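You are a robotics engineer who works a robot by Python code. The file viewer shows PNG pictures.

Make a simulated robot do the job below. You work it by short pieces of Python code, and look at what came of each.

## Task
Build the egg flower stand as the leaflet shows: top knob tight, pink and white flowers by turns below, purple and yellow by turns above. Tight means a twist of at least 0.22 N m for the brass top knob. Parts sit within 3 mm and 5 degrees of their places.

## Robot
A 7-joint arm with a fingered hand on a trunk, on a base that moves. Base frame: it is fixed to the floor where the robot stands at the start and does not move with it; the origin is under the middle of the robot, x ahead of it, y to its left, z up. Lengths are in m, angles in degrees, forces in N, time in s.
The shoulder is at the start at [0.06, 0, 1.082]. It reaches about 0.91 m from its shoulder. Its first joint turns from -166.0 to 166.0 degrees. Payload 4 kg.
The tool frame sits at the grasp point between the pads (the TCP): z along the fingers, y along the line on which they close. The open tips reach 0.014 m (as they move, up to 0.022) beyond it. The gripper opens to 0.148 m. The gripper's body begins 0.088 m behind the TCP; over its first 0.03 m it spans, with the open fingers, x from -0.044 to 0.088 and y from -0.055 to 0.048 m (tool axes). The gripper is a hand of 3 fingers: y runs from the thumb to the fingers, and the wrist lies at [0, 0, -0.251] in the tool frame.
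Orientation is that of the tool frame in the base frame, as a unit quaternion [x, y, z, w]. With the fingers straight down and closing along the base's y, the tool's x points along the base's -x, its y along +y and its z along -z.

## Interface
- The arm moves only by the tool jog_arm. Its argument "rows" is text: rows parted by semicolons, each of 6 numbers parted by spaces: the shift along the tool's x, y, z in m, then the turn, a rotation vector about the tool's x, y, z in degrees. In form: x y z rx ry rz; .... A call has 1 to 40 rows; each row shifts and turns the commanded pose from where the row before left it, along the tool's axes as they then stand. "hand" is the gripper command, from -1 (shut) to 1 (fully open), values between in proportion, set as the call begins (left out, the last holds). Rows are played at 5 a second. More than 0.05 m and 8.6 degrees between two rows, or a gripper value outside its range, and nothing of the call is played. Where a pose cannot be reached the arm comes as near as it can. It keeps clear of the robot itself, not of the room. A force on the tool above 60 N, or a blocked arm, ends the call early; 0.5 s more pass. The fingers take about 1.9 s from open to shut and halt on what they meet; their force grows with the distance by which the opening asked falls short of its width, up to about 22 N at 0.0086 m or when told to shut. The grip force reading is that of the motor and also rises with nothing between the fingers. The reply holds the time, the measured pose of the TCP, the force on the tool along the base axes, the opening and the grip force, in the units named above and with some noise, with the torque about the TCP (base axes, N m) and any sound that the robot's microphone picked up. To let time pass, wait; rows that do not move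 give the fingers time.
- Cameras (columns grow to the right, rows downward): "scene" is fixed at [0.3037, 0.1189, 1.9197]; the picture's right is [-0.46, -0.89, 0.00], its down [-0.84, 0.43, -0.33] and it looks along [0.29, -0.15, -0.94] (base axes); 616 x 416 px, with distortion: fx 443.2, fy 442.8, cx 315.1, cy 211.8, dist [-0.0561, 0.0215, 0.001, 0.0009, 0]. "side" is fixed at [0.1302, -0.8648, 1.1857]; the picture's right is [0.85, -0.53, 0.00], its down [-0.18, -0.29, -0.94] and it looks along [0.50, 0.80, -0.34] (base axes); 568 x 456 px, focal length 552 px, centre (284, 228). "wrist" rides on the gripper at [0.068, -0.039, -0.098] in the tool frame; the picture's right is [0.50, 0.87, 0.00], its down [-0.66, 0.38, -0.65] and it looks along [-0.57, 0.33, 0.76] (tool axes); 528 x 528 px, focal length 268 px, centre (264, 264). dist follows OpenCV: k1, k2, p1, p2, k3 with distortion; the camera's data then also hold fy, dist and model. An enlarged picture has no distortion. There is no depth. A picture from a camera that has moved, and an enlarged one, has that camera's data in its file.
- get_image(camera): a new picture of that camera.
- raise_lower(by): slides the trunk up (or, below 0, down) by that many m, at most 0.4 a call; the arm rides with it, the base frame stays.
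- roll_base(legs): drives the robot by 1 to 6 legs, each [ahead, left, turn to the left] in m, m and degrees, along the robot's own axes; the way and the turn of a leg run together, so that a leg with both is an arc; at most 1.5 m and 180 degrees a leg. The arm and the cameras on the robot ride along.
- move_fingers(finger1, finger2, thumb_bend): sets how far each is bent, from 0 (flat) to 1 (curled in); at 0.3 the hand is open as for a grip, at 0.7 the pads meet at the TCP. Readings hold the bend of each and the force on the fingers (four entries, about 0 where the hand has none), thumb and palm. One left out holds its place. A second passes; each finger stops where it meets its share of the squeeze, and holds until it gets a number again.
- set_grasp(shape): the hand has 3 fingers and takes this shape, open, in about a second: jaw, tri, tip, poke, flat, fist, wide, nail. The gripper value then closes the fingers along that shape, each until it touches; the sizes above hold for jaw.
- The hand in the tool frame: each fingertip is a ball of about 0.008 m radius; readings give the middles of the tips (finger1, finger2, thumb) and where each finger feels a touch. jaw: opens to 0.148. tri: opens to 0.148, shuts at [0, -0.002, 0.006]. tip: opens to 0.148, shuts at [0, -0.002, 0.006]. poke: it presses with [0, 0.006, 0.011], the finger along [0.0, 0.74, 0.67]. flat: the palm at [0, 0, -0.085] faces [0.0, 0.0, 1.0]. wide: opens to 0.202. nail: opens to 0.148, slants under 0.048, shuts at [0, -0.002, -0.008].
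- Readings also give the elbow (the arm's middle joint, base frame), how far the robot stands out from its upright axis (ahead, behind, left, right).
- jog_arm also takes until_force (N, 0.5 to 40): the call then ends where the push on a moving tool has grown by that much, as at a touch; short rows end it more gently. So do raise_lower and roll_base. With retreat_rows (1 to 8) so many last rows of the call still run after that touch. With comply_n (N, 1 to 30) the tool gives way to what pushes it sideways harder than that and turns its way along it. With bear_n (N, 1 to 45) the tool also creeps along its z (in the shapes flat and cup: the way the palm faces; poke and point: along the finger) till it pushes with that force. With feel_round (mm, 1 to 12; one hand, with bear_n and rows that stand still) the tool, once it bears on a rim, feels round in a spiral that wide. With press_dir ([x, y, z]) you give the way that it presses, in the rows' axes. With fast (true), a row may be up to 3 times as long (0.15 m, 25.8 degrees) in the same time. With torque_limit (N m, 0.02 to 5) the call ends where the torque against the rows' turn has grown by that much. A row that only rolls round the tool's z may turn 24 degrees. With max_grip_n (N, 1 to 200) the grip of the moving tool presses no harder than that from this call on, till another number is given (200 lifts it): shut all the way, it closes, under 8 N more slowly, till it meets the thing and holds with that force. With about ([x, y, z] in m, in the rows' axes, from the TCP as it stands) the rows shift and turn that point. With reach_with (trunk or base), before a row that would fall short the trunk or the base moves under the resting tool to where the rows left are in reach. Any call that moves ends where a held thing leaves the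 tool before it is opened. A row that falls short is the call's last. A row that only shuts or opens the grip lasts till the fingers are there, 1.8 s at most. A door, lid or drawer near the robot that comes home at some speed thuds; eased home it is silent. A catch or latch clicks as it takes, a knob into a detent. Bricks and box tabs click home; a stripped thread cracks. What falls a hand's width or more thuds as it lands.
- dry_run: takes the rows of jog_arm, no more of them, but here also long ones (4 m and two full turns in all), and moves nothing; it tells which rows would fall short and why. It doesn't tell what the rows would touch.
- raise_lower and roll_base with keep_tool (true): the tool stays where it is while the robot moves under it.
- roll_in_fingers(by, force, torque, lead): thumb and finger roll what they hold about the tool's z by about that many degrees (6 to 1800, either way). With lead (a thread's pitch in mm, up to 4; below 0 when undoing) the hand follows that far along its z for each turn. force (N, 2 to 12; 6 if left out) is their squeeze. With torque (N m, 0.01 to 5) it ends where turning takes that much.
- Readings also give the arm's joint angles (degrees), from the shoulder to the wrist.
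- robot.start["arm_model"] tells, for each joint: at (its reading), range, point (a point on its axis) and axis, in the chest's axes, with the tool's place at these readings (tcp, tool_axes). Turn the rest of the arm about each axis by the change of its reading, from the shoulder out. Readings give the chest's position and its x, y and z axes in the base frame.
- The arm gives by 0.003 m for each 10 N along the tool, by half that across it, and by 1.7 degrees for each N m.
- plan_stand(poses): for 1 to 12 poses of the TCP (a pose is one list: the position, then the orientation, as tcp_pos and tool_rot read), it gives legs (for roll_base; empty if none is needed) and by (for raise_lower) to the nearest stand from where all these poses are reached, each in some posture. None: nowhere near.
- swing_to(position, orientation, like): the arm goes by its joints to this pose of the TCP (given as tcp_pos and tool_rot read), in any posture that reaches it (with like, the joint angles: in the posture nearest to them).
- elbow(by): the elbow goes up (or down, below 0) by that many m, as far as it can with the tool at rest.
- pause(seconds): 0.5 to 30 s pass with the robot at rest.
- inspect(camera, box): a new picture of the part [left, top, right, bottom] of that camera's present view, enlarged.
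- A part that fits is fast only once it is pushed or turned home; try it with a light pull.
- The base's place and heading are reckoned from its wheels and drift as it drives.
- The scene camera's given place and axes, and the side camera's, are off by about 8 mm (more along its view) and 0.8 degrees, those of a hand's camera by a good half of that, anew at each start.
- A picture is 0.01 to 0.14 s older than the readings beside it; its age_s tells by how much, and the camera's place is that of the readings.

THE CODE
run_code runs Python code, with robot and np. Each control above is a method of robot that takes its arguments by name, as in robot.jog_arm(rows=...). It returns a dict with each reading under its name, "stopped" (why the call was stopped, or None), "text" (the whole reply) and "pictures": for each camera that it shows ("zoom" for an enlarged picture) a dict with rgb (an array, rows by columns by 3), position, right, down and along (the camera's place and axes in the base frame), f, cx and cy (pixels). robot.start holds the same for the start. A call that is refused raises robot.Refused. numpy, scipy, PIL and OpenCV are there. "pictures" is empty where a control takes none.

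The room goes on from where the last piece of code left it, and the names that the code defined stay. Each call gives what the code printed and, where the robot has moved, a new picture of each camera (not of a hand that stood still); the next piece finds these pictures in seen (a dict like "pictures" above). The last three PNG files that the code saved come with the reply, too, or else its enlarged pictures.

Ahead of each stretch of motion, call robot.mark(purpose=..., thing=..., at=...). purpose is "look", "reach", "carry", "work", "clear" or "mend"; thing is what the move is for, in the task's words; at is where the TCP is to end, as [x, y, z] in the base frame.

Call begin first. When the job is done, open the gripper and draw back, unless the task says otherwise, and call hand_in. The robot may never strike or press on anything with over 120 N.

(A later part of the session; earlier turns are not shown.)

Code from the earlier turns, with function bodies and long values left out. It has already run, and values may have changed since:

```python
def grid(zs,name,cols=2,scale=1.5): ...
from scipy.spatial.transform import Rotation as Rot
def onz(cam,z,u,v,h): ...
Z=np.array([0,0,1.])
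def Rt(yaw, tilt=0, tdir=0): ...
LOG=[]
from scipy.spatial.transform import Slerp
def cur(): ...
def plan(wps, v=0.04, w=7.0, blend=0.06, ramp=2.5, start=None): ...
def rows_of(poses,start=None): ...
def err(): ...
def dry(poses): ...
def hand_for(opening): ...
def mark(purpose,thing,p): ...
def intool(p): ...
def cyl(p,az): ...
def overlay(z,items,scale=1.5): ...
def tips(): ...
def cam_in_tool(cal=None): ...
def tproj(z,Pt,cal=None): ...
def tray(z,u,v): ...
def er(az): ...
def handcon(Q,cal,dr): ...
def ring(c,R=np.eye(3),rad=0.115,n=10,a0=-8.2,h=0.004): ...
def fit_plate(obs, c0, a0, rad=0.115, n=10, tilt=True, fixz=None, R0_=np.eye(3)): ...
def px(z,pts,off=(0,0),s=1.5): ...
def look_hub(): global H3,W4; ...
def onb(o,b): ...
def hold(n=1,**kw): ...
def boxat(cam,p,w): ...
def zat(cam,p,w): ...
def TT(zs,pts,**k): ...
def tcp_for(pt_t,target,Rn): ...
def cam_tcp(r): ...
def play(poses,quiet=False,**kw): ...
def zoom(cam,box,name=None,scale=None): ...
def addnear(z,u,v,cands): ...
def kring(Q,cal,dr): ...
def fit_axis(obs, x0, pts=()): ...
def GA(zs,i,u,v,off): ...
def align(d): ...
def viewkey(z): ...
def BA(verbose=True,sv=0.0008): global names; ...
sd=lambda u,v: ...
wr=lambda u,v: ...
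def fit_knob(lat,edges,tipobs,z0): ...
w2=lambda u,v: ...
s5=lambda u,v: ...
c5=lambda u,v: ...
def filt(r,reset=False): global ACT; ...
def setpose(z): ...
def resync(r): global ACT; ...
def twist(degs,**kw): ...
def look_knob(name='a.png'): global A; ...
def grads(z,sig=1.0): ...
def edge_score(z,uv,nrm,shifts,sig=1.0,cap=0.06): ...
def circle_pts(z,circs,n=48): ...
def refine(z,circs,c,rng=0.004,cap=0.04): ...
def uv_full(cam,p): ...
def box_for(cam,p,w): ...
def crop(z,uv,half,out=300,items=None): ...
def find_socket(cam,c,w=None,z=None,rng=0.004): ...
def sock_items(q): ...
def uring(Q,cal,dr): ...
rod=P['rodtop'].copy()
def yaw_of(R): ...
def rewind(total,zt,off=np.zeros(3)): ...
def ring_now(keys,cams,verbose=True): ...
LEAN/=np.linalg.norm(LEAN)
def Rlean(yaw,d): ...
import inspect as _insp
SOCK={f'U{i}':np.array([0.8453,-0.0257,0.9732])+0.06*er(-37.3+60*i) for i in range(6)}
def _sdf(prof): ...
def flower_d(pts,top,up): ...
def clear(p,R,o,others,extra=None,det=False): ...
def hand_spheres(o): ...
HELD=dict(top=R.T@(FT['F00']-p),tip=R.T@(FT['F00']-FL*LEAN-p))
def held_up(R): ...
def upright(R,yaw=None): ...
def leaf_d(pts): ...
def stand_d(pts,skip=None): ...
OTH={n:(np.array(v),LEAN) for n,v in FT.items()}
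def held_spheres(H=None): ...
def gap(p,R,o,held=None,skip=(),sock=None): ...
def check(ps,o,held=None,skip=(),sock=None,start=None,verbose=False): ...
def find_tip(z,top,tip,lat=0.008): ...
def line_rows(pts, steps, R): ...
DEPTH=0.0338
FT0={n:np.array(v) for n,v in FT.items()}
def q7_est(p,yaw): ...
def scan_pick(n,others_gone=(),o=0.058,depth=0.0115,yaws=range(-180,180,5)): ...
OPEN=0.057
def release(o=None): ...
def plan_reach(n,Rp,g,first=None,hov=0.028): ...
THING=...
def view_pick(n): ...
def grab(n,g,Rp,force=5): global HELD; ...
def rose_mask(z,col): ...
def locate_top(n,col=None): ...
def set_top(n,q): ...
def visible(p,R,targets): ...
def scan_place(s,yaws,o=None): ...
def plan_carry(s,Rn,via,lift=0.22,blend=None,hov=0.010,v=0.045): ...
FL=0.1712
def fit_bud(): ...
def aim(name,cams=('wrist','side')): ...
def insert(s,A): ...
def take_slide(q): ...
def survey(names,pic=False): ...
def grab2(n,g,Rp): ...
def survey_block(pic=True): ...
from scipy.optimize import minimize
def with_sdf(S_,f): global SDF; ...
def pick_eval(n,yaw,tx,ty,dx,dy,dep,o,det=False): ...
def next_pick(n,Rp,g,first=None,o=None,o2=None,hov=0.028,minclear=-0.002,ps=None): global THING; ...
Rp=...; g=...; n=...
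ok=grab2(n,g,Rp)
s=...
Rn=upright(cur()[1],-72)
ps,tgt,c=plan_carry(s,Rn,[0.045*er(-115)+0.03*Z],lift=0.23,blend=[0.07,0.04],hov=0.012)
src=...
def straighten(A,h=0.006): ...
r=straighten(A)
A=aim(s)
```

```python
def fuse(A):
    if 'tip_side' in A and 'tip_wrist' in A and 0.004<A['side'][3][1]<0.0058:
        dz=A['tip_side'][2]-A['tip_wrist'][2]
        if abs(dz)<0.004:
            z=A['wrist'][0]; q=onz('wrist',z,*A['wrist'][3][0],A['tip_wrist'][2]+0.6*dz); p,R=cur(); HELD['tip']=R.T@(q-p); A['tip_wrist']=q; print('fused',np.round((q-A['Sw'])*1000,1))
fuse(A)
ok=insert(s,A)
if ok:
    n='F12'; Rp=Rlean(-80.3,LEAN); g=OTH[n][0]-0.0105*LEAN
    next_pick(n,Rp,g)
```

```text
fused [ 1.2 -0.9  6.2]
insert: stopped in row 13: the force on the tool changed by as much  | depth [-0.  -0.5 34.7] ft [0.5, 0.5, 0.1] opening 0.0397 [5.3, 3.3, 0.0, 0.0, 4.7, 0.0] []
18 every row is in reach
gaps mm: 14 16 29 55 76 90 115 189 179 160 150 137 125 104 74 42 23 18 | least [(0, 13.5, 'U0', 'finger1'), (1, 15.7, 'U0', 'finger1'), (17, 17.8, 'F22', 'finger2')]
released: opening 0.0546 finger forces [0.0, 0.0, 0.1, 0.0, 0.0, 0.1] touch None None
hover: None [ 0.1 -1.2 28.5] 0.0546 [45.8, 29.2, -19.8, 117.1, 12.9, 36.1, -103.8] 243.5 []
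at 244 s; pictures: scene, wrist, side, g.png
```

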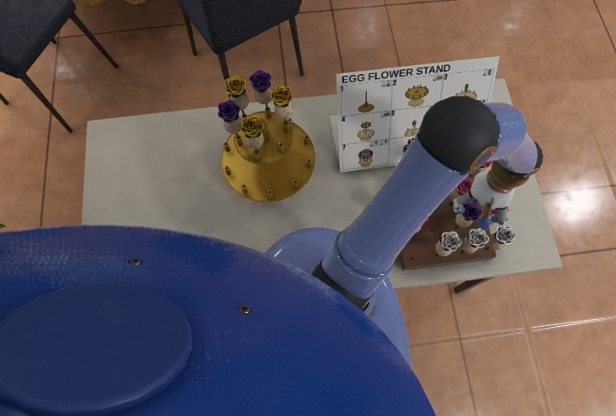

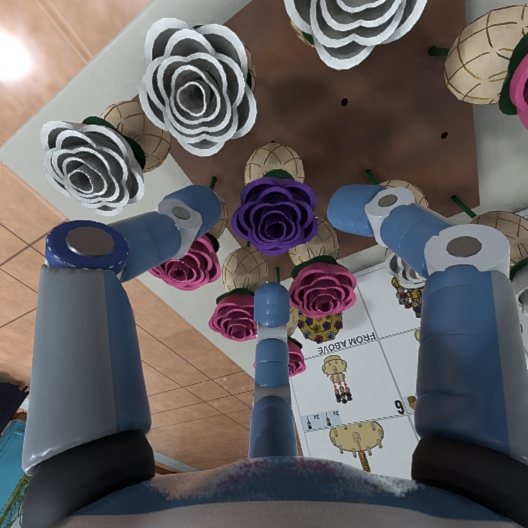

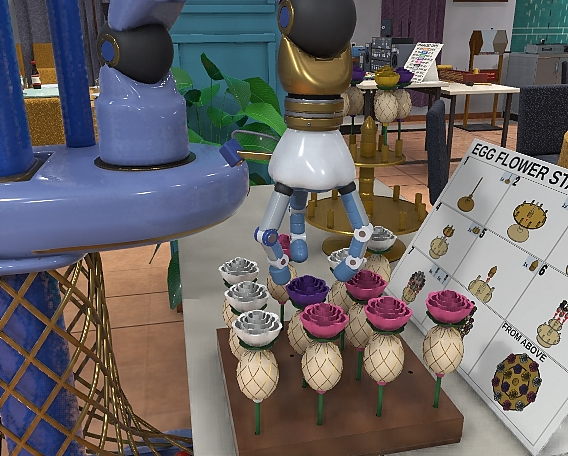

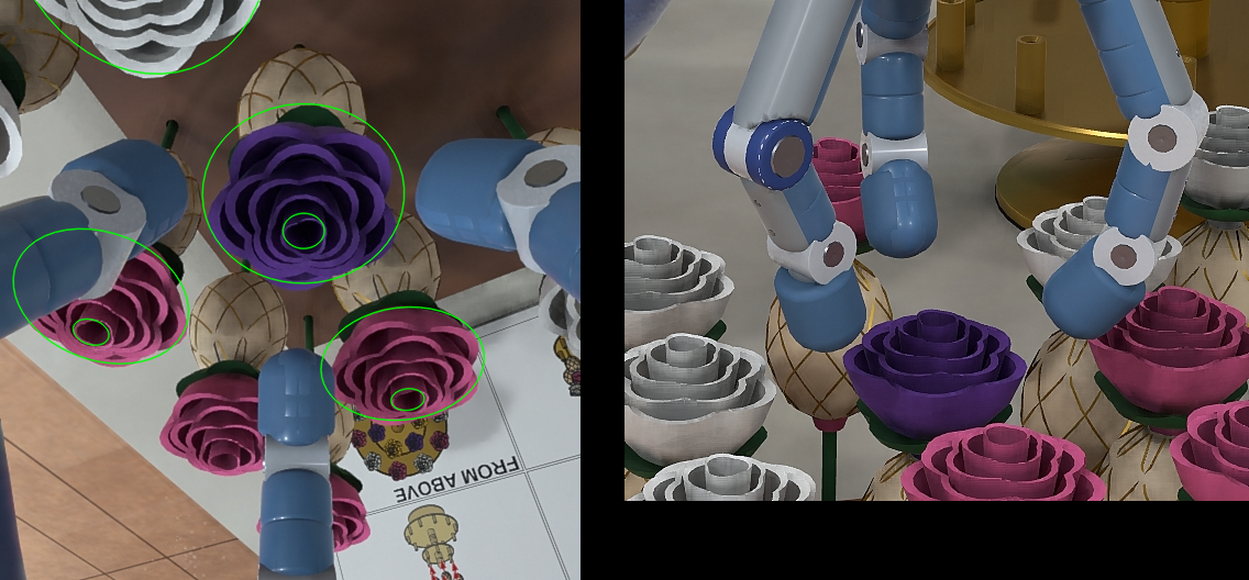

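```python
survey(['U0','U1','U2','U3','U5'])
if grab2(n,g,Rp):
    s='U4'; scan_place(s,[-27,-17,-7,3]); Rn=upright(cur()[1],-8)
    ps,tgt,c=plan_carry(s,Rn,[0.075*er(208)+0.025*Z],lift=0.23,blend=[0.07,0.05])
    if c[0]>0.003:
        mark('carry',THING,tgt-(DEPTH+0.01)*Z); r=play(ps); A=aim(s); fuse(A)
```

```text
U0 [-1.6  6.3] 0.96 | U1 [3.4 3. ] 0.97 | U2 [-1.7  4.2] 0.96 | U3 [-4.7 -2.9] 0.97 | U5 [-4.1  4.7] 0.98 | 
down: None [0.5 0.  0.3] [0.7, 0.8, -0.1] [0.0, 0.0, 0.1, 0.0, 0.0, 0.0] None
shut: opening 0.0389 forces [4.9, 5.6, 0.0, 0.1, 4.6, 0.0] ft [0.01, 0.16, 0.23] 
 tips [[0.0263, 0.0134, 0.0059], [-0.0247, 0.0139, 0.0064], [-0.0005, -0.0269, 0.0066]] 
 touch [[0.0198, 0.0129, 0.0046], [-0.0207, 0.0123, 0.0049], [0.0005, -0.022, 0.0046]]
   contact below top 14.8 r 23.9   contact below top 15.0 r 24.4   contact below top 14.7 r 21.5
slide 3.5 mm, score 0.74 (next 0.32), aside 1.2
-27 gap -2.1 U5 finger2 view 29 q7 -71
-17 gap 5.1 U5 finger2 view 29 q7 -81
-7 gap 12.0 U5 finger2 view 29 q7 -91
3 gap 6.4 U5 finger3 view 29 q7 -101
21 rows: every row is in reach
fingertips at the last pose, as now bent (base frame): [[0.766, -0.032, 1.134], [0.816, -0.039, 1.134], [0.786, -0.076, 1.134]]
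gaps mm: 7 11 21 20 31 39 46 71 74 75 83 95 107 127 116 91 67 37 19 11 10 | least [(0, 6.7, 'F22', 'finger2'), (20, 9.7, 'U5', 'held'), (1, 10.8, 'F22', 'finger2')]
stopped: None | time: 251.1 | tcp_pos: [0.7892, -0.0495, 1.1403] | tool_rot: [0.071, 0.997, -0.001, -0.003] | ft_force: [0.8, -0.3, -1.5] | wrist_torque: [0.0, 0.01, 0.03] | opening: 0.0398 | finger_force: 5.2 | bend: [0.59, 0.59, 0.6] | finger forces: [5.0, 5.2, 0.0, 0.0, 3.8, 0.1] | joint angles: [0.2, 7.1, 13.7, 105.5, -1.9, 67.8, -88.1]
   track err mm/deg [-1.03 -0.2  -0.14] [-0.05  0.32  0.05] {"joints allow a turn about the tool's z of": [260.0, -80.0]}
slide 1.0 mm, score 0.77 (next 0.39), aside 0.4
socket by wrist [-0.   1.2  0. ] score 0.79
wrist: tip - socket [ 0.2  1.8 10.9] width 4.7
side: tip right of socket -1.5 above 8.8 L 0.1733 width 4.2 n [ 0.78 -0.63  0.  ]
lean of flower 0.99 deg [-0.006 -0.016  1.   ] top in tool [  0.8   0.8 -14.6]
fused [0.6 2.  9.6]
at 251 s; pictures: scene, wrist, side, a.png
```

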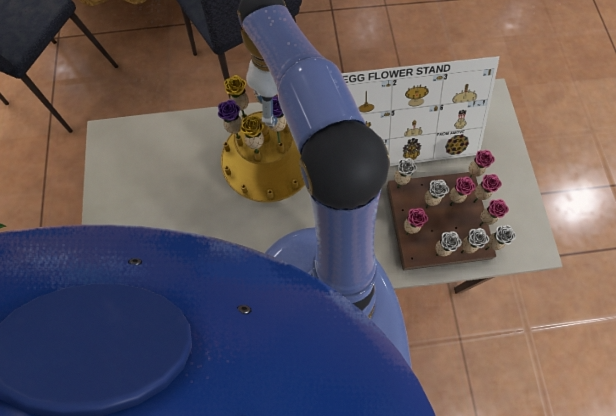

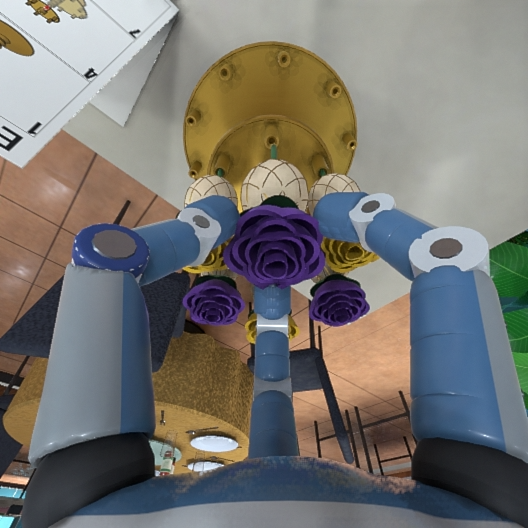

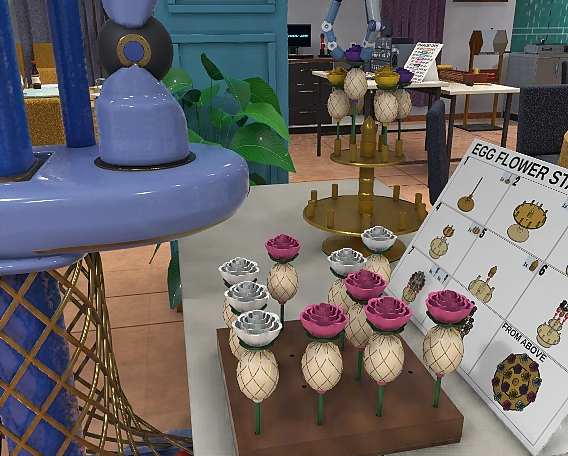

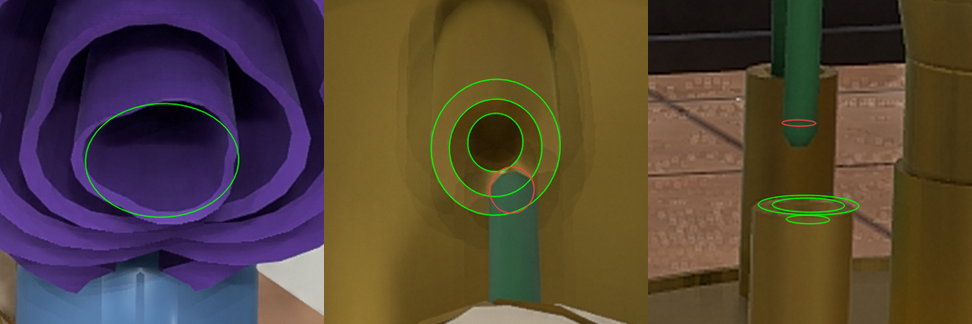

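```python
ok=insert(s,A); print(ok)
def held_from(tilt,tdir,dep=0.0175):
    # tdir: tool azimuth of the low side (30 finger1, -90 thumb); the stem points toward it
    t=np.radians(tilt); dn=np.sin(t)*er(tdir)+np.cos(t)*Z; top=np.array([0,0,0.0055])-dep*dn
    return dict(top=top,tip=top+FL*dn)
def pose_for(H,yaw,tip,up=Z):
    R=Rt(yaw).as_matrix(); d=R@(H['top']-H['tip']); R=align(up).T@align(d/np.linalg.norm(d))@R
    return tip-R@H['tip'],R
def place_gap(sk,H,yaw,extra={},hs=(0.010,-0.012,-0.034),o=OPEN):
    global OTH
    old=OTH; OTH={**{k:v for k,v in old.items() if k[0]!='F'},**extra}
    try: return min(gap(*pose_for(H,yaw,SOCK[sk]+h*Z),o if h<-0.03 else o,None,sock=sk) for h in hs)
    finally: OTH=old
def kfl(i): return (SOCK[f'K{i%10}']+(FL-DEPTH)*Z,Z)
PHI={f'K{i}':-21.5+36*i for i in range(10)}
for i in range(10):
    sk=f'K{i}'; line=sk
    for mode,(td,y0) in dict(thumb=(-90,PHI[sk]+90),f1=(30,PHI[sk]-150)).items():
        line+=f'  {mode} q7 {((q7_est(SOCK[sk],y0)+180)%360-180):.0f}:'
        for tilt in (6,9,12,15):
            g_=place_gap(sk,held_from(tilt,td),y0); line+=f' {g_[0]*1000:.0f}{g_[2][0]}'
    print(line)
```

```text
insert: stopped in row 14: the force on the tool changed by as much  | depth [-0.2 -0.2 33.2] ft [-0.2, -0.4, -1.1] opening 0.0389 [4.8, 4.9, 0.1, 0.1, 3.9, 0.1] []
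True
K0  thumb q7 -166: -1p 5p 10p 16p  f1 q7 74: -1p 5p 10p 16p
K1  thumb q7 165: -8p -3p 2p 8p  f1 q7 45: -8p -3p 2p 8p
K2  thumb q7 136: 1p 7p 9f 10f  f1 q7 16: 1p 7p 9f 10f
K3  thumb q7 104: -9p -4p 1p 6p  f1 q7 -16: -9p -4p 1p 6p
K4  thumb q7 67: 1p 6p 11f 11f  f1 q7 -53: 1p 6p 11f 12f
K5  thumb q7 23: -6p -1p 5p 10p  f1 q7 -97: -6p -1p 5p 10p
K6  thumb q7 -25: -5p 0p 5p 11p  f1 q7 -145: -5p 0p 5p 11p
K7  thumb q7 -69: 5p 10p 12f 13f  f1 q7 171: 5p 10p 12f 13f
K8  thumb q7 -105: -3p 3p 8p 14p  f1 q7 135: -3p 3p 8p 14p
K9  thumb q7 -137: 5p 10p 15f 15f  f1 q7 103: 5p 10p 15f 16f
at 254 s; pictures: scene, wrist, side
```

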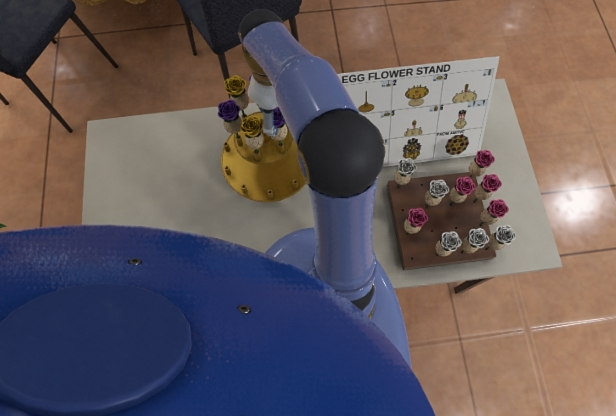

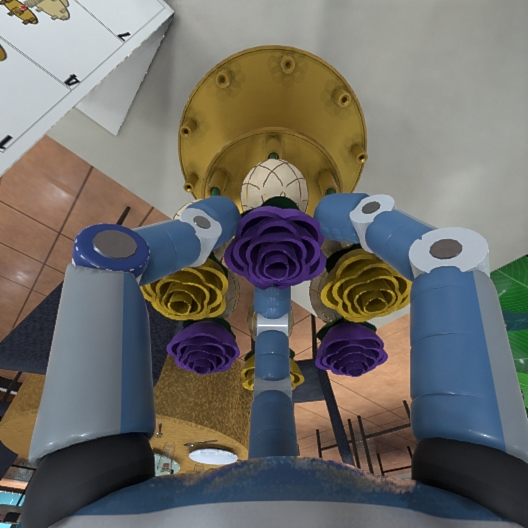

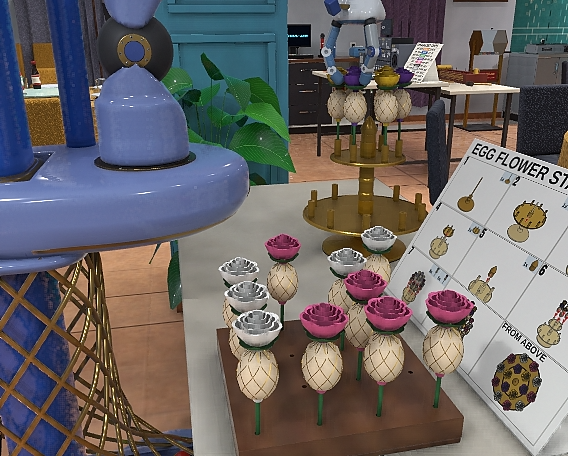

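```python
def tool_az(yaw,az): return yaw+180-az   # tool azimuth of a world azimuth, tool straight down
def lean_to(i,j,amt=0.004):
    t,u=kfl(j); d=(SOCK[f'K{i%10}']-SOCK[f'K{j%10}']); t=t+amt*d/np.linalg.norm(d); b=SOCK[f'K{j%10}']-0.017*Z
    return (t,(t-b)/np.linalg.norm(t-b))
def place_scan(i,nbs,mode,offs=range(-30,31,10),tilts=(9,12,15),amt=0.003):
    sk=f'K{i}'; ex={f'K{j%10}':(OTH[f'K{j%10}'] if f'K{j%10}' in OTH else lean_to(i,j,amt)) for j in nbs}; y0=PHI[sk]+(90 if mode=='thumb' else -150)
    for tilt in tilts:
        print(sk,nbs,mode,'tilt',tilt,' '.join(f"{d:+d}:{(g_:=place_gap(sk,held_from(tilt,tool_az(y0+d,PHI[sk])),y0+d,ex))[0]*1000:.0f}{g_[1]}" for d in offs))
place_scan(1,[0],'f1',tilts=(12,15)); place_scan(1,[2],'f1',tilts=(12,15)); place_scan(4,[3],'thumb',tilts=(9,12)); place_scan(4,[5],'thumb',tilts=(9,12))
place_scan(7,[6,8],'thumb',offs=(-10,-5,0,5,10),tilts=(9,12,15,18),amt=0)
```

```text
K1 [0] f1 tilt 12 -30:2U1 -20:2U1 -10:-0K0 +0:-4K0 +10:-6K0 +20:-6K0 +30:-11U1
K1 [0] f1 tilt 15 -30:5U1 -20:6K0 -10:1K0 +0:-3K0 +10:-6K0 +20:-6K0 +30:-9U1
K1 [2] f1 tilt 12 -30:-3K2 -20:-6K2 -10:-6K2 +0:-4K2 +10:0K2 +20:-2U1 +30:-11U1
K1 [2] f1 tilt 15 -30:-3K2 -20:-5K2 -10:-5K2 +0:-3K2 +10:1K2 +20:-2U1 +30:-9U1
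K4 [3] thumb tilt 9 -30:-9U2 -20:-4U2 -10:-1K3 +0:-5K3 +10:-7K3 +20:-8U3 +30:-17U3
K4 [3] thumb tilt 12 -30:-6U2 -20:-2U2 -10:-0K3 +0:-4K3 +10:-6K3 +20:-6K3 +30:-15U3
K4 [5] thumb tilt 9 -30:-9U2 -20:-6K5 -10:-7K5 +0:-5K5 +10:-1K5 +20:-8U3 +30:-17U3
K4 [5] thumb tilt 12 -30:-6U2 -20:-6K5 -10:-6K5 +0:-4K5 +10:-0K5 +20:-6U3 +30:-15U3
K7 [6, 8] thumb tilt 9 -10:-5K8 -5:-4K8 +0:-3K8 +5:-4K6 +10:-5K6
K7 [6, 8] thumb tilt 12 -10:-4K8 -5:-4K8 +0:-2K8 +5:-4K6 +10:-4K6
K7 [6, 8] thumb tilt 15 -10:-4K8 -5:-3K8 +0:-2K8 +5:-3K6 +10:-4K6
K7 [6, 8] thumb tilt 18 -10:-4K8 -5:-3K8 +0:-1K8 +5:-3K6 +10:-4K6
at 254 s; pictures: none, as the robot has not moved
```

```python
def fast_gap(H,yaw,sk,obs,hs=(0.010,-0.012,-0.034),o_rel=0.051,det=False):
    p,R=pose_for(H,yaw,SOCK[sk]); out={}
    W=[];Rr=[]
    for h in hs:
        S=HS_(o_rel if h<0 else 0.047); W.append(p+h*Z+S[:,:3]@R.T); Rr.append(S[:,3])
    W=np.vstack(W); Rr=np.concatenate(Rr)
    for k,v in obs.items():
        if np.linalg.norm((v[0]-SOCK[sk])[:2])<0.125: out[k]=float((flower_d(W,*v)-Rr).min())
    return out if det else min(out.values())
import functools
HS_=functools.lru_cache(None)(lambda o:hand_spheres(o))
def dep_for(tilt,td):
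    # mean depth so that the highest tip's middle is 0.0135 under the top
    return 0.0135+0.0285*np.sin(np.radians(tilt))*max(-np.cos(np.radians(td-a)) for a in (30,150,-90))
def opt_place(i,nbs,mode,amt=0.002,tmax=15,slide=0.002,want=0.006):
    sk=f'K{i}'; obs={k:v for k,v in OTH.items() if k[0] in 'UK'}
    for j in nbs: obs.setdefault(f'K{j%10}',lean_to(i,j,amt))
    y0=PHI[sk]+(90 if mode=='thumb' else -150); best=None
    def f(x):
        d,tilt,la=x; td=tool_az(y0+d,PHI[sk]+la); g_=fast_gap(held_from(tilt,td,dep_for(tilt,td)+slide),y0+d,sk,obs)*1000
        return -(min(g_,want*1000)+0.1*g_)+0.25*tilt+3*max(0,tilt-tmax)
    for d0 in (-15,0,15):
        x0=np.array([d0,12,0.]); s_=minimize(f,x0,method='Nelder-Mead',options=dict(initial_simplex=np.vstack([x0,x0+np.diag([6,2,15])]),maxfev=120,xatol=0.5,fatol=0.05))
        if best is None or s_.fun<best.fun: best=s_
    d,tilt,la=best.x; td=tool_az(y0+d,PHI[sk]+la); G=fast_gap(held_from(tilt,td,dep_for(tilt,td)+slide),y0+d,sk,obs,det=True)
    return dict(sk=sk,yaw=y0+d,tilt=tilt,td=td,dep=dep_for(tilt,td),la=la,d=d,G=G,gap=min(G.values()),q7=(q7_est(SOCK[sk],y0+d)+180)%360-180)
def pp(o): print(o['sk'],'d %.0f tilt %.1f lean-az %.0f dep %.1f q7 %.0f'%(o['d'],o['tilt'],o['la'],o['dep']*1000,o['q7']),{k:round(v*1000,1) for k,v in o['G'].items() if v<0.008})
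for i in range(10):
    mode='f1' if i in (9,0,1,2,3) else 'thumb'
    for nb in ([i-1],[i+1],[i-1,i+1]): print(mode,[j%10 for j in nb],end=' '); pp(opt_place(i,nb,mode))
```

```text
f1 [9] K0 d -14 tilt 8.5 lean-az 18 dep 17.2 q7 88 {'U0': 3.4, 'K9': 3.4}
f1 [1] K0 d 17 tilt 11.6 lean-az -22 dep 18.9 q7 57 {'U1': 6.0, 'U0': 6.4, 'K1': 6.0}
f1 [9, 1] K0 d 29 tilt 15.0 lean-az 29 dep 17.2 q7 45 {'U1': 1.1, 'K9': 1.0}
f1 [0] K1 d -21 tilt 14.3 lean-az -20 dep 17.2 q7 67 {'U1': 6.0, 'K0': 6.0}
f1 [2] K1 d 13 tilt 13.5 lean-az -15 dep 19.1 q7 33 {'U1': 3.7, 'K2': 3.7}
f1 [0, 2] K1 d 22 tilt 15.0 lean-az 38 dep 18.9 q7 23 {'U1': -0.6, 'K0': -0.6, 'K2': 4.1}
f1 [1] K2 d -10 tilt 14.0 lean-az 13 dep 19.0 q7 26 {'U1': 2.0, 'K1': 2.0}
f1 [3] K2 d 13 tilt 15.0 lean-az -19 dep 20.0 q7 3 {'U2': 4.2, 'K3': 4.2}
f1 [1, 3] K2 d -2 tilt 4.0 lean-az -2 dep 14.5 q7 18 {'U1': -2.3, 'U2': 4.3, 'K1': -2.3, 'K3': -2.3}
f1 [2] K3 d -16 tilt 15.0 lean-az 15 dep 20.0 q7 0 {'U2': 4.9, 'K2': 4.9}
f1 [4] K3 d 23 tilt 15.0 lean-az -1 dep 19.5 q7 -39 {'U2': 5.5}
f1 [2, 4] K3 d 30 tilt 15.0 lean-az 38 dep 18.0 q7 -46 {'U2': 1.9, 'K2': 1.8}
thumb [3] K4 d -15 tilt 15.0 lean-az 28 dep 20.5 q7 82 {'U2': 4.9, 'K3': 4.9}
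thumb [5] K4 d 10 tilt 9.2 lean-az -14 dep 17.2 q7 57 {'U3': 1.4, 'K5': 1.4}
thumb [3, 5] K4 d 1 tilt 4.0 lean-az 3 dep 14.6 q7 67 {'U2': 8.0, 'U3': -2.7, 'K3': -2.8, 'K5': -2.7}
thumb [4] K5 d -11 tilt 12.5 lean-az 27 dep 19.2 q7 34 {'U3': 2.7, 'K4': 2.7}
thumb [6] K5 d 20 tilt 13.1 lean-az 3 dep 18.2 q7 3 {'U3': 6.0, 'U4': 6.1, 'K6': 6.0}
thumb [4, 6] K5 d 27 tilt 10.3 lean-az 27 dep 16.1 q7 -4 {'U3': 1.2, 'U4': -0.8, 'K4': -0.8}
thumb [5] K6 d -30 tilt 12.5 lean-az -6 dep 18.5 q7 5 {'U3': 6.4, 'U4': 6.0}
thumb [7] K6 d 15 tilt 11.8 lean-az -19 dep 18.7 q7 -40 {'U4': 3.9, 'K7': 3.9}
thumb [5, 7] K6 d 24 tilt 14.3 lean-az 47 dep 19.1 q7 -49 {'U4': 0.0, 'K5': -0.0, 'K7': 3.8}
thumb [6] K7 d -13 tilt 14.9 lean-az 16 dep 19.7 q7 -56 {'U4': 3.4, 'K6': 3.4}
thumb [8] K7 d 14 tilt 15.0 lean-az -21 dep 20.2 q7 -83 {'U5': 4.4, 'K8': 4.4}
thumb [6, 8] K7 d 0 tilt 1.3 lean-az 0 dep 13.8 q7 -69 {'U5': -0.8, 'U4': -2.9, 'K6': -3.0, 'K8': -3.0}
thumb [7] K8 d -17 tilt 10.4 lean-az 16 dep 18.0 q7 -88 {'U5': 4.7, 'K7': 4.7}
thumb [9] K8 d 29 tilt 10.8 lean-az 2 dep 18.0 q7 -134 {'U5': 6.0}
thumb [7, 9] K8 d 34 tilt 10.4 lean-az 42 dep 16.7 q7 -140 {'U5': 2.5, 'K7': 2.5}
f1 [8] K9 d -18 tilt 11.3 lean-az 25 dep 18.9 q7 121 {'U5': 6.0, 'K8': 6.0}
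f1 [0] K9 d 15 tilt 14.9 lean-az -13 dep 19.7 q7 88 {'U0': 5.0, 'K0': 5.0}
f1 [8, 0] K9 d -2 tilt 1.9 lean-az -2 dep 14.0 q7 105 {'U0': -2.3, 'K8': -2.4, 'K0': -2.4}
at 254 s; pictures: none, as the robot has not moved
```

```python
for L_ in LOG[-42:]:
    if L_['opening']>0.048: print(L_['time'],L_['opening'],round(np.mean(np.linalg.norm(np.array(L_['fingertips'])[:,:2],axis=1)),4),end=' | ')
print()
def pick_pose(n,yaw,tilt,td,dep):
    H=held_from(tilt,td,dep); top,up=OTH[n]; return pose_for(H,yaw,top-FL*up,up)
def pick_scan(n,o_,extra=2.5,offs=range(-60,61,10),o=0.056):
    tilt=o_['tilt']+extra; dep=dep_for(tilt,o_['td']); out=[]
    for d in offs:
        p,R=pick_pose(n,o_['yaw']+d,tilt,o_['td'],dep); g_=gap(p,R,o,skip=(n,)); w=p-0.251*R[:,2]
        out.append(f"{d:+d}:{min(g_[0],0.03)*1000:.0f}/{np.linalg.norm(w-[0.405,0.006,1.151])*100:.0f}")
    print(n,'for',o_['sk'],'q7 %.0f'%((q7_est(p,o_['yaw'])+180)%360-180),' '.join(out))
O=opt_place(2,[],'f1'); pp(O); pick_scan('F30',O)
```

```text
156.0 0.0587 0.0364 | 160.7 0.0595 0.0369 | 163.2 0.0595 0.0369 | 174.8 0.0574 0.0357 | 178.7 0.0579 0.0357 | 180.5 0.0579 0.0357 | 190.7 0.0573 0.0361 | 194.9 0.0577 0.0361 | 196.6 0.0577 0.0361 | 207.3 0.0562 0.0362 | 211.3 0.057 0.0362 | 213.0 0.057 0.0362 | 222.8 0.0526 0.0347 | 226.8 0.0527 0.0347 | 228.6 0.0527 0.0347 | 239.5 0.0546 0.0364 | 243.5 0.0546 0.0364 | 245.3 0.0546 0.0364 | 
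K2 d 4 tilt 8.0 lean-az 25 dep 16.6 q7 12 {'U1': 6.0, 'U2': 7.0}
F30 for K2 q7 -50 -60:30/41 -50:30/40 -40:30/40 -30:30/39 -20:30/38 -10:30/37 +0:30/36 +10:25/36 +20:21/35 +30:18/35 +40:19/35 +50:21/35 +60:25/35
at 254 s; pictures: none, as the robot has not moved
```

```python
n='F30'; tilt=12; g,Rp=pick_pose(n,O['yaw'],tilt,O['td'],dep_for(tilt,O['td']))
next_pick(n,Rp,g,hov=0.032)
```

```text
19 every row is in reach
gaps mm: 11 15 28 45 38 38 43 60 85 108 119 132 135 122 110 69 37 19 13 | least [(0, 11.4, 'U3', 'finger1'), (18, 13.5, 'F30', 'finger1'), (1, 15.5, 'U3', 'finger1')]
released: opening 0.0572 finger forces [0.0, 0.0, 0.1, 0.1, 0.1, 0.0] touch None None
hover: None [ 0.9  0.  32.5] 0.0573 [18.8, 23.6, -10.5, 126.5, -16.6, 25.5, -28.4] 259.7 []
at 260 s; pictures: scene, wrist, side, g.png
```

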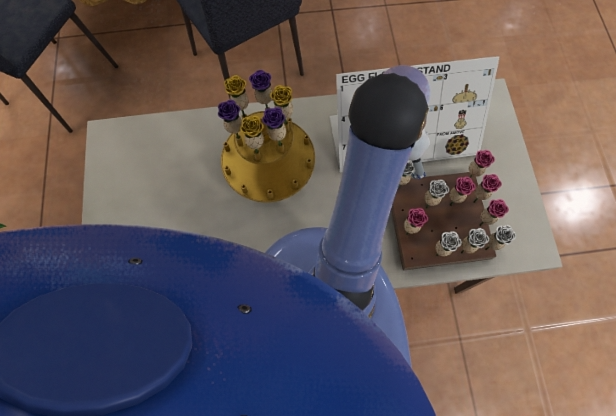

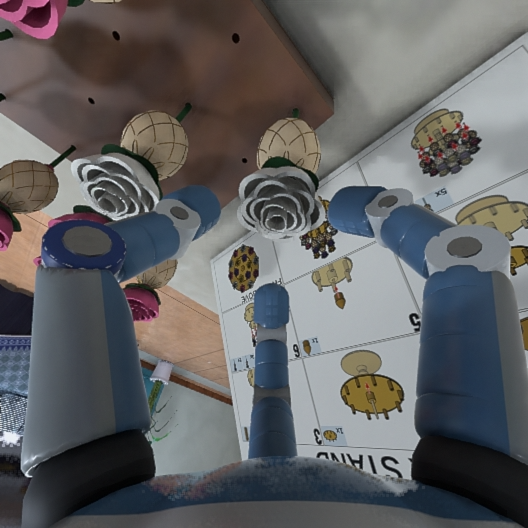

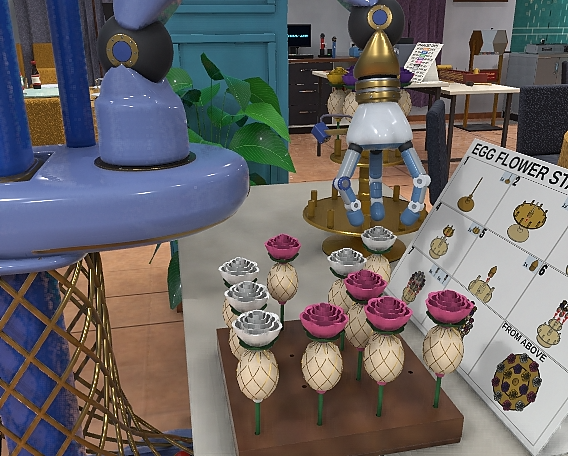

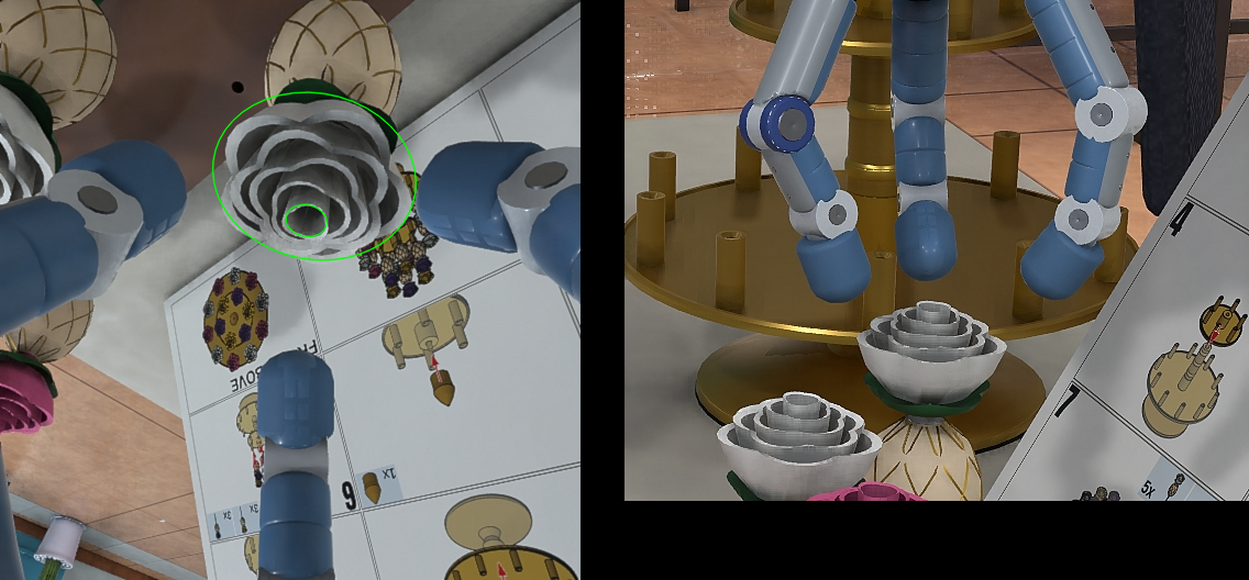

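```python
UP6=[f'U{i}' for i in range(6)]
survey(UP6,pic=True)
ok=grab2(n,g,Rp); print({k:np.round(v*1000,1) for k,v in HELD.items()})
def cyl(az,r_,z_): return np.array([rod[0],rod[1],0])+r_*er(az)+z_*Z
def tilt_of(H=None):
    H=H or HELD; d=H['tip']-H['top']; d=d/np.linalg.norm(d); return np.degrees(np.arccos(d[2])),np.degrees(np.arctan2(d[1],d[0]))
def plan_low(s,Rn,via,lift=0.21,hov=0.010,blend=None,v=0.045,turn=None):
    # via: places of the stem's tip on the way
    p,R=cur(); up=held_up(R); tgt=tcp_for(HELD['tip'],SOCK[s]+hov*Z,Rn); sl=Slerp([0,1],Rot.from_matrix([R,Rn]))
    W=[(p+lift*up,R)]
    for k,t in enumerate(via):
        Q=sl((turn or [1]*len(via))[k]).as_matrix(); W.append((tcp_for(HELD['tip'],t,Q),Q))
    W.append((tgt,Rn))
    ps=plan(W,v=v,w=8,blend=blend or [0.06]+[0.08]*(len(via)-1)+[0.03],ramp=4); t=robot.dry_run(rows=rows_of(ps[:40]))['text'].split('\n')[0]; print(len(ps),t)
    c=check(ps,0.042,held_spheres(),sock=s)
    return ps,tgt,(c[0] if 'every row is in reach' in t else -1)
s='K2'; Rn=upright(cur()[1],O['yaw']); print(tilt_of())
psA,tgt,cA=plan_low(s,Rn,[cyl(195,0.21,0.94),cyl(130,0.21,0.91),cyl(65,0.17,0.895)],lift=0.13)
psB,tgt,cB=plan_low(s,Rn,[cyl(235,0.13,1.15),cyl(50,0.155,1.15),cyl(50,0.15,0.90)],lift=0.2)
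```

```text
U0 [-1.6  6.4] 0.95 | U1 [3.6 3. ] 0.95 | U2 [-1.5  4.3] 0.95 | U3 [-4.2 -1.4] 0.94 | U4 [-1.7  7.9] 0.94 | U5 [-4.   4.6] 0.94 | 
down: None [-0.   0.3 -0.6] [-0.1, -0.6, 0.3] [0.0, 0.1, 0.0, 0.0, 0.1, 0.0] None
shut: opening 0.0413 forces [4.6, 4.3, 0.0, 0.0, 4.4, 0.0] ft [0.06, 0.0, 0.38] 
 tips [[0.024, 0.0138, 0.0061], [-0.0253, 0.014, 0.0054], [0.0009, -0.0285, 0.0056]] 
 touch [[0.0196, 0.0104, 0.0048], [-0.0204, 0.011, 0.004], [-0.0005, -0.0222, 0.0039]]
   contact below top 22.4 r 22.3   contact below top 13.4 r 22.2   contact below top 16.4 r 22.2
slide 0.5 mm, score 0.78 (next 0.32), aside 1.6
{'top': array([ -3.4,   0.7, -13.5]), 'tip': array([ 31.7,   6.1, 154. ])}
(np.float64(11.98475192118825), np.float64(8.767124546618978))
23 every row is in reach
gaps mm: 36 38 45 51 61 86 108 101 82 74 71 66 58 48 43 42 22 16 23 38 21 14 10 | least [(22, 9.7, 'U2', 'finger3'), (21, 13.8, 'U1', 'finger2'), (17, 16.4, 'U2', 'finger2')]
28 would fall short: row 19 (row 19: joint 6 at its end (1 is at the shoulder); short by 0.022 m and 1.0 degrees; another posture of the arm reaches the last pose; with reach_with the robot looks for a place from which the rows are in reach)
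gaps mm: 36 38 45 50 59 70 81 116 157 155 134 102 72 52 42 42 48 44 47 59 67 57 51 42 33 21 14 10 | least [(27, 9.7, 'U2', 'finger3'), (26, 13.9, 'U2', 'finger3'), (25, 21.1, 'U2', 'finger3')]
at 263 s; pictures: scene, wrist, side, t.png
```

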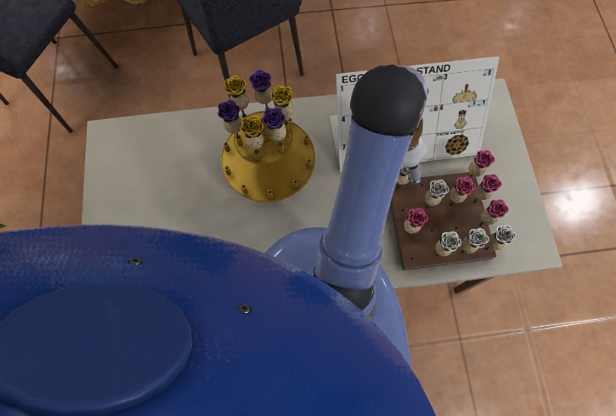

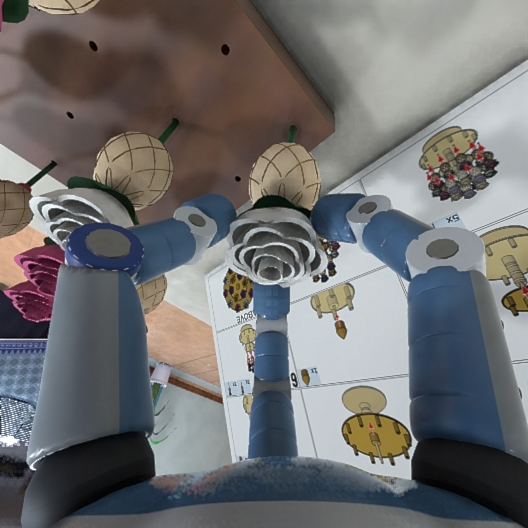

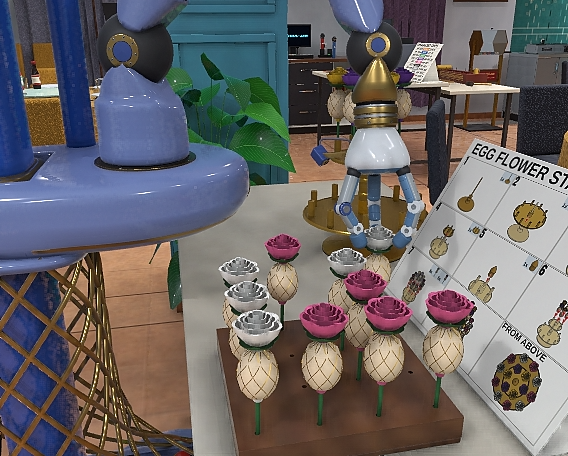

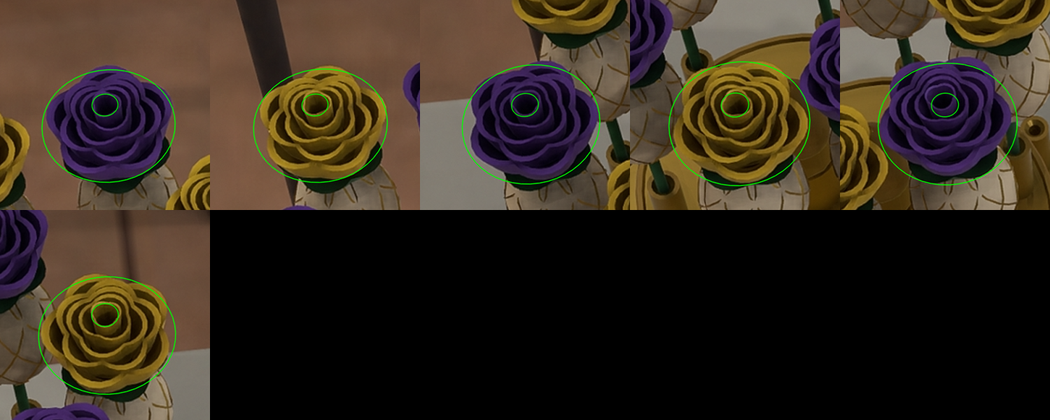

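```python
ps,tgt,c=plan_low(s,Rn,[cyl(195,0.21,0.94),cyl(128,0.22,0.91),cyl(63,0.18,0.895)],lift=0.13)
def aim2(s):
    A=aim(s)
    if 'tip_wrist' in A:
        fuse(A); R=upright(cur()[1]); o_={k:v for k,v in OTH.items() if k[0] in 'UK'}
        print('tilt',np.round(tilt_of(),1),'gaps if seated',{k:round(v*1000,1) for k,v in fast_gap(HELD,yaw_of(R),s,o_,det=True).items() if v<0.012})
    return A
if c>0.004:
    mark('carry',THING,tgt-(DEPTH+0.01)*Z); r=play(ps); print(r.get('touch')); A=aim2(s)
```

```text
24 every row is in reach
gaps mm: 36 38 45 50 60 84 107 104 84 75 73 67 63 52 50 52 44 26 26 38 41 23 14 10 | least [(23, 9.7, 'U2', 'finger3'), (22, 14.3, 'U1', 'finger2'), (21, 23.0, 'U1', 'finger2')]
stopped: None | time: 267.8 | tcp_pos: [0.919, 0.0621, 1.0215] | tool_rot: [0.738, 0.667, -0.086, 0.058] | ft_force: [0.2, 0.2, -0.8] | wrist_torque: [0.01, -0.01, 0.0] | opening: 0.0412 | finger_force: 5.9 | bend: [0.59, 0.59, 0.59] | finger forces: [3.6, 4.4, 0.1, 0.0, 4.3, 0.0] | joint angles: [-15.4, 40.7, 25.8, 80.9, -28.6, 70.3, 33.7]
   track err mm/deg [ 1.79 -1.16 -0.45] [ 0.07 -0.15 -0.06] {"joints allow a turn about the tool's z of": [190.0, -220.0]}
[[0.0195, 0.0117, 0.0055], [-0.0214, 0.01, 0.0047], [0.0003, -0.022, 0.0039]]
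slide 0.5 mm, score 0.70 (next 0.36), aside 0.4
socket by wrist [ 0.9 -0.2  0. ] score 0.8
wrist: tip - socket [ 2.4 -6.6 10.3] width 4.5
side no tip
lean of flower 2.14 deg [-0.009  0.036  0.999] top in tool [ -3.2   1.  -14. ]
tilt [10.1 14.4] gaps if seated {'U1': 9.2, 'U2': 8.2}
at 268 s; pictures: scene, wrist, side, a.png
```

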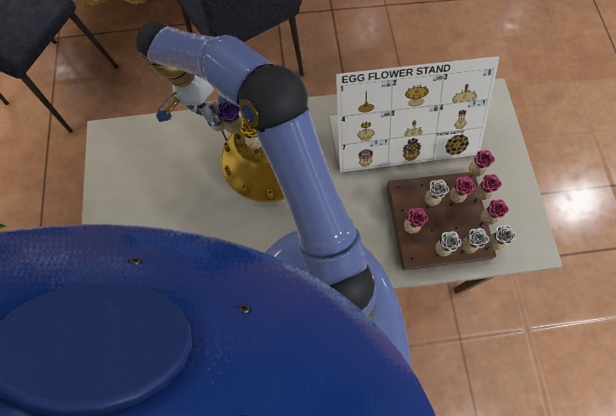

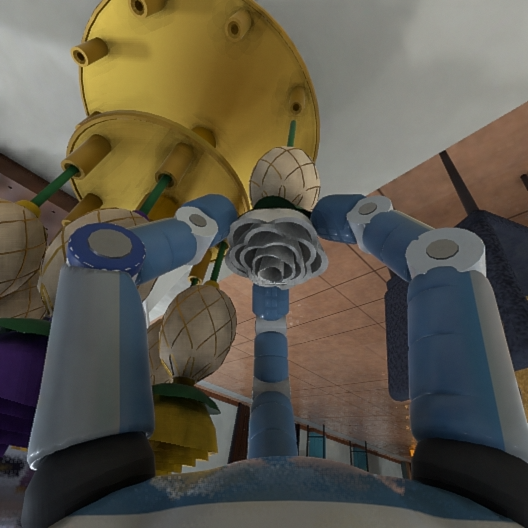

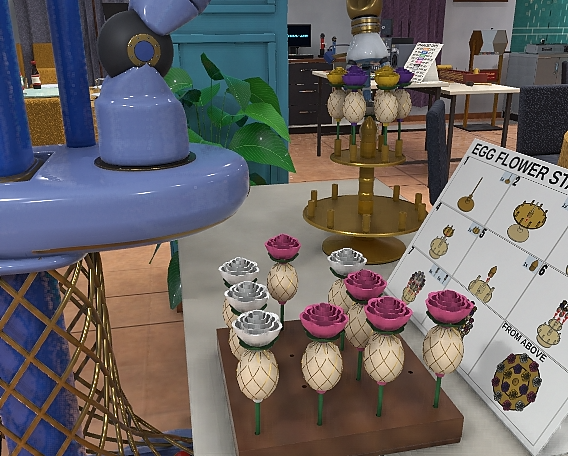

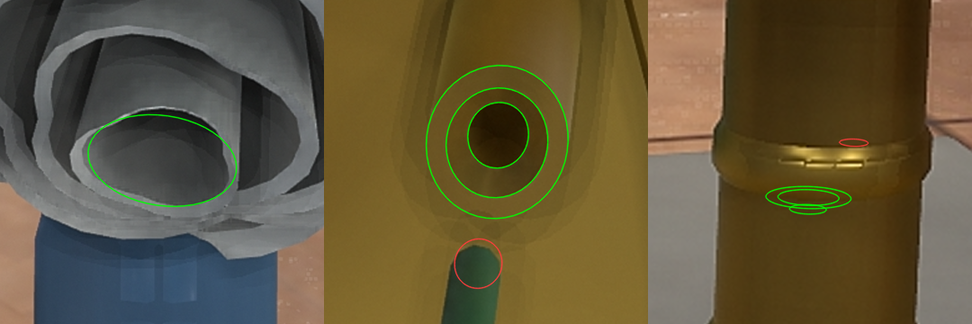

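```python
def place(s,A):
    e=np.linalg.norm((A['tip_wrist']-A['Sw'])[:2]); lean=np.degrees(np.arccos(held_up(cur()[1])[2]))
    if e>0.004 or lean>1.6:
        r=straighten(A); A=aim2(s)
        if 'tip_wrist' not in A or np.linalg.norm((A['tip_wrist']-A['Sw'])[:2])>0.0035: print('STILL OFF'); return False
    return insert(s,A)
def dep_for(tilt,td): return (0.0135-0.0015*np.clip((tilt-10)/5,0,1))+0.0285*np.sin(np.radians(tilt))*max(-np.cos(np.radians(td-a)) for a in (30,150,-90))
ok=place(s,A); print(ok)
O=opt_place(3,[2],'f1',tmax=14); pp(O)
for n in ('F33','F22'): pick_scan(n,O,extra=3)
```

```text
slide -0.0 mm, score 0.76 (next 0.39), aside 0.4
socket by wrist [ 0.2 -0.4  0. ] score 0.73
wrist: tip - socket [-0.6 -0.5  5.9] width 4.7
side no tip
lean of flower 0.57 deg [0.009 0.004 1.   ] top in tool [ -3.    1.3 -14.1]
tilt [ 9.8 12.3] gaps if seated {'U1': 8.4, 'U2': 7.8}
insert: stopped in row 13: the force on the tool changed by as much  | depth [-1.1  0.7 34.3] ft [-0.1, 0.1, -0.9] opening 0.0412 [4.1, 3.9, 0.0, 0.0, 4.1, 0.1] []
True
K3 d -18 tilt 14.0 lean-az 5 dep 17.8 q7 2 {'U2': 3.9, 'K2': 7.0}
F33 for K3 q7 -83 -60:6/52 -50:0/51 -40:-4/50 -30:-6/49 -20:-6/48 -10:-3/47 +0:1/47 +10:7/46 +20:11/46 +30:5/46 +40:1/47 +50:2/48 +60:-2/49
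F22 for K3 q7 -85 -60:-2/43 -50:-1/41 -40:2/40 -30:-3/39 -20:-11/38 -10:-18/37 +0:-22/37 +10:-18/37 +20:-10/37 +30:-2/37 +40:-0/38 +50:-4/38 +60:-6/39
at 272 s; pictures: scene, wrist, side, a.png
```

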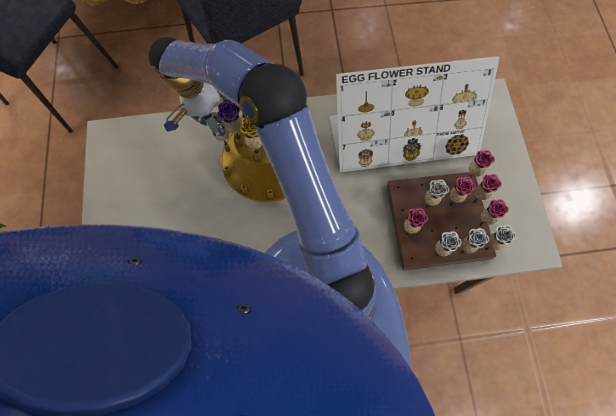

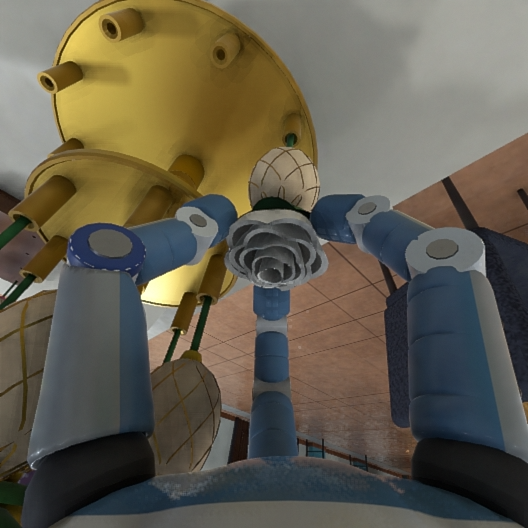

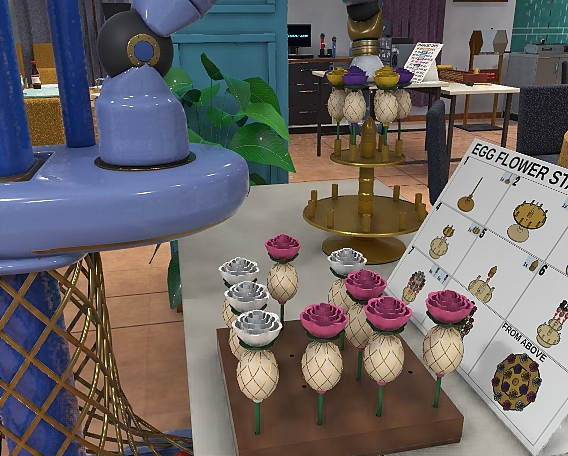

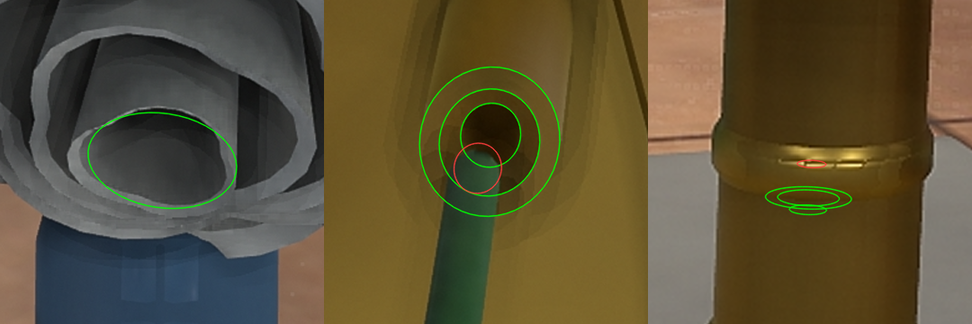

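```python
def plan_back(s,n,Rp,g,over=True,hov=0.032,extra=None):
    p,R=cur(); up=OTH[n][1]; sl=Slerp([0,1],Rot.from_matrix([R,Rp])); ph=PHI[s]
    W=[(p+0.06*Z,R)]; bl=[0.025]
    if over: W+=[(p+0.035*er(ph)+0.215*Z,R),(cyl(235,0.10,1.185),sl(0.4).as_matrix())]; bl+=[0.06,0.1]
    for q,t in (extra or []): W.append((q,sl(t).as_matrix())); bl.append(0.06)
    W+=[(g+0.13*up,Rp),(g+hov*up,Rp)]; bl+=[0.08]
    return plan(W,v=0.045,w=8,blend=bl,ramp=3)
n='F33'; tilt=17; g,Rp=pick_pose(n,O['yaw']+15,tilt,O['td'],dep_for(tilt,O['td']))
ps=plan_back(s,n,Rp,g)
next_pick(n,Rp,g,o=0.053,o2=0.057,ps=ps,minclear=0.002)
```

```text
26 every row is in reach
gaps mm: 8 7 5 5 16 41 66 66 62 63 53 50 55 70 91 121 173 172 165 149 132 107 67 34 15 10 | least [(2, 4.9, 'U2', 'finger3'), (3, 4.9, 'U2', 'finger3'), (1, 6.5, 'U2', 'finger3')]
released: opening 0.0514 finger forces [0.1, 0.1, 0.0, 0.0, 0.1, 0.0] touch None None
hover: None [-1.1  0.3 31.1] 0.0557 [54.7, 35.5, 2.3, 104.8, -8.1, 23.6, -90.1] 278.5 []
at 278 s; pictures: scene, wrist, side, g.png
```

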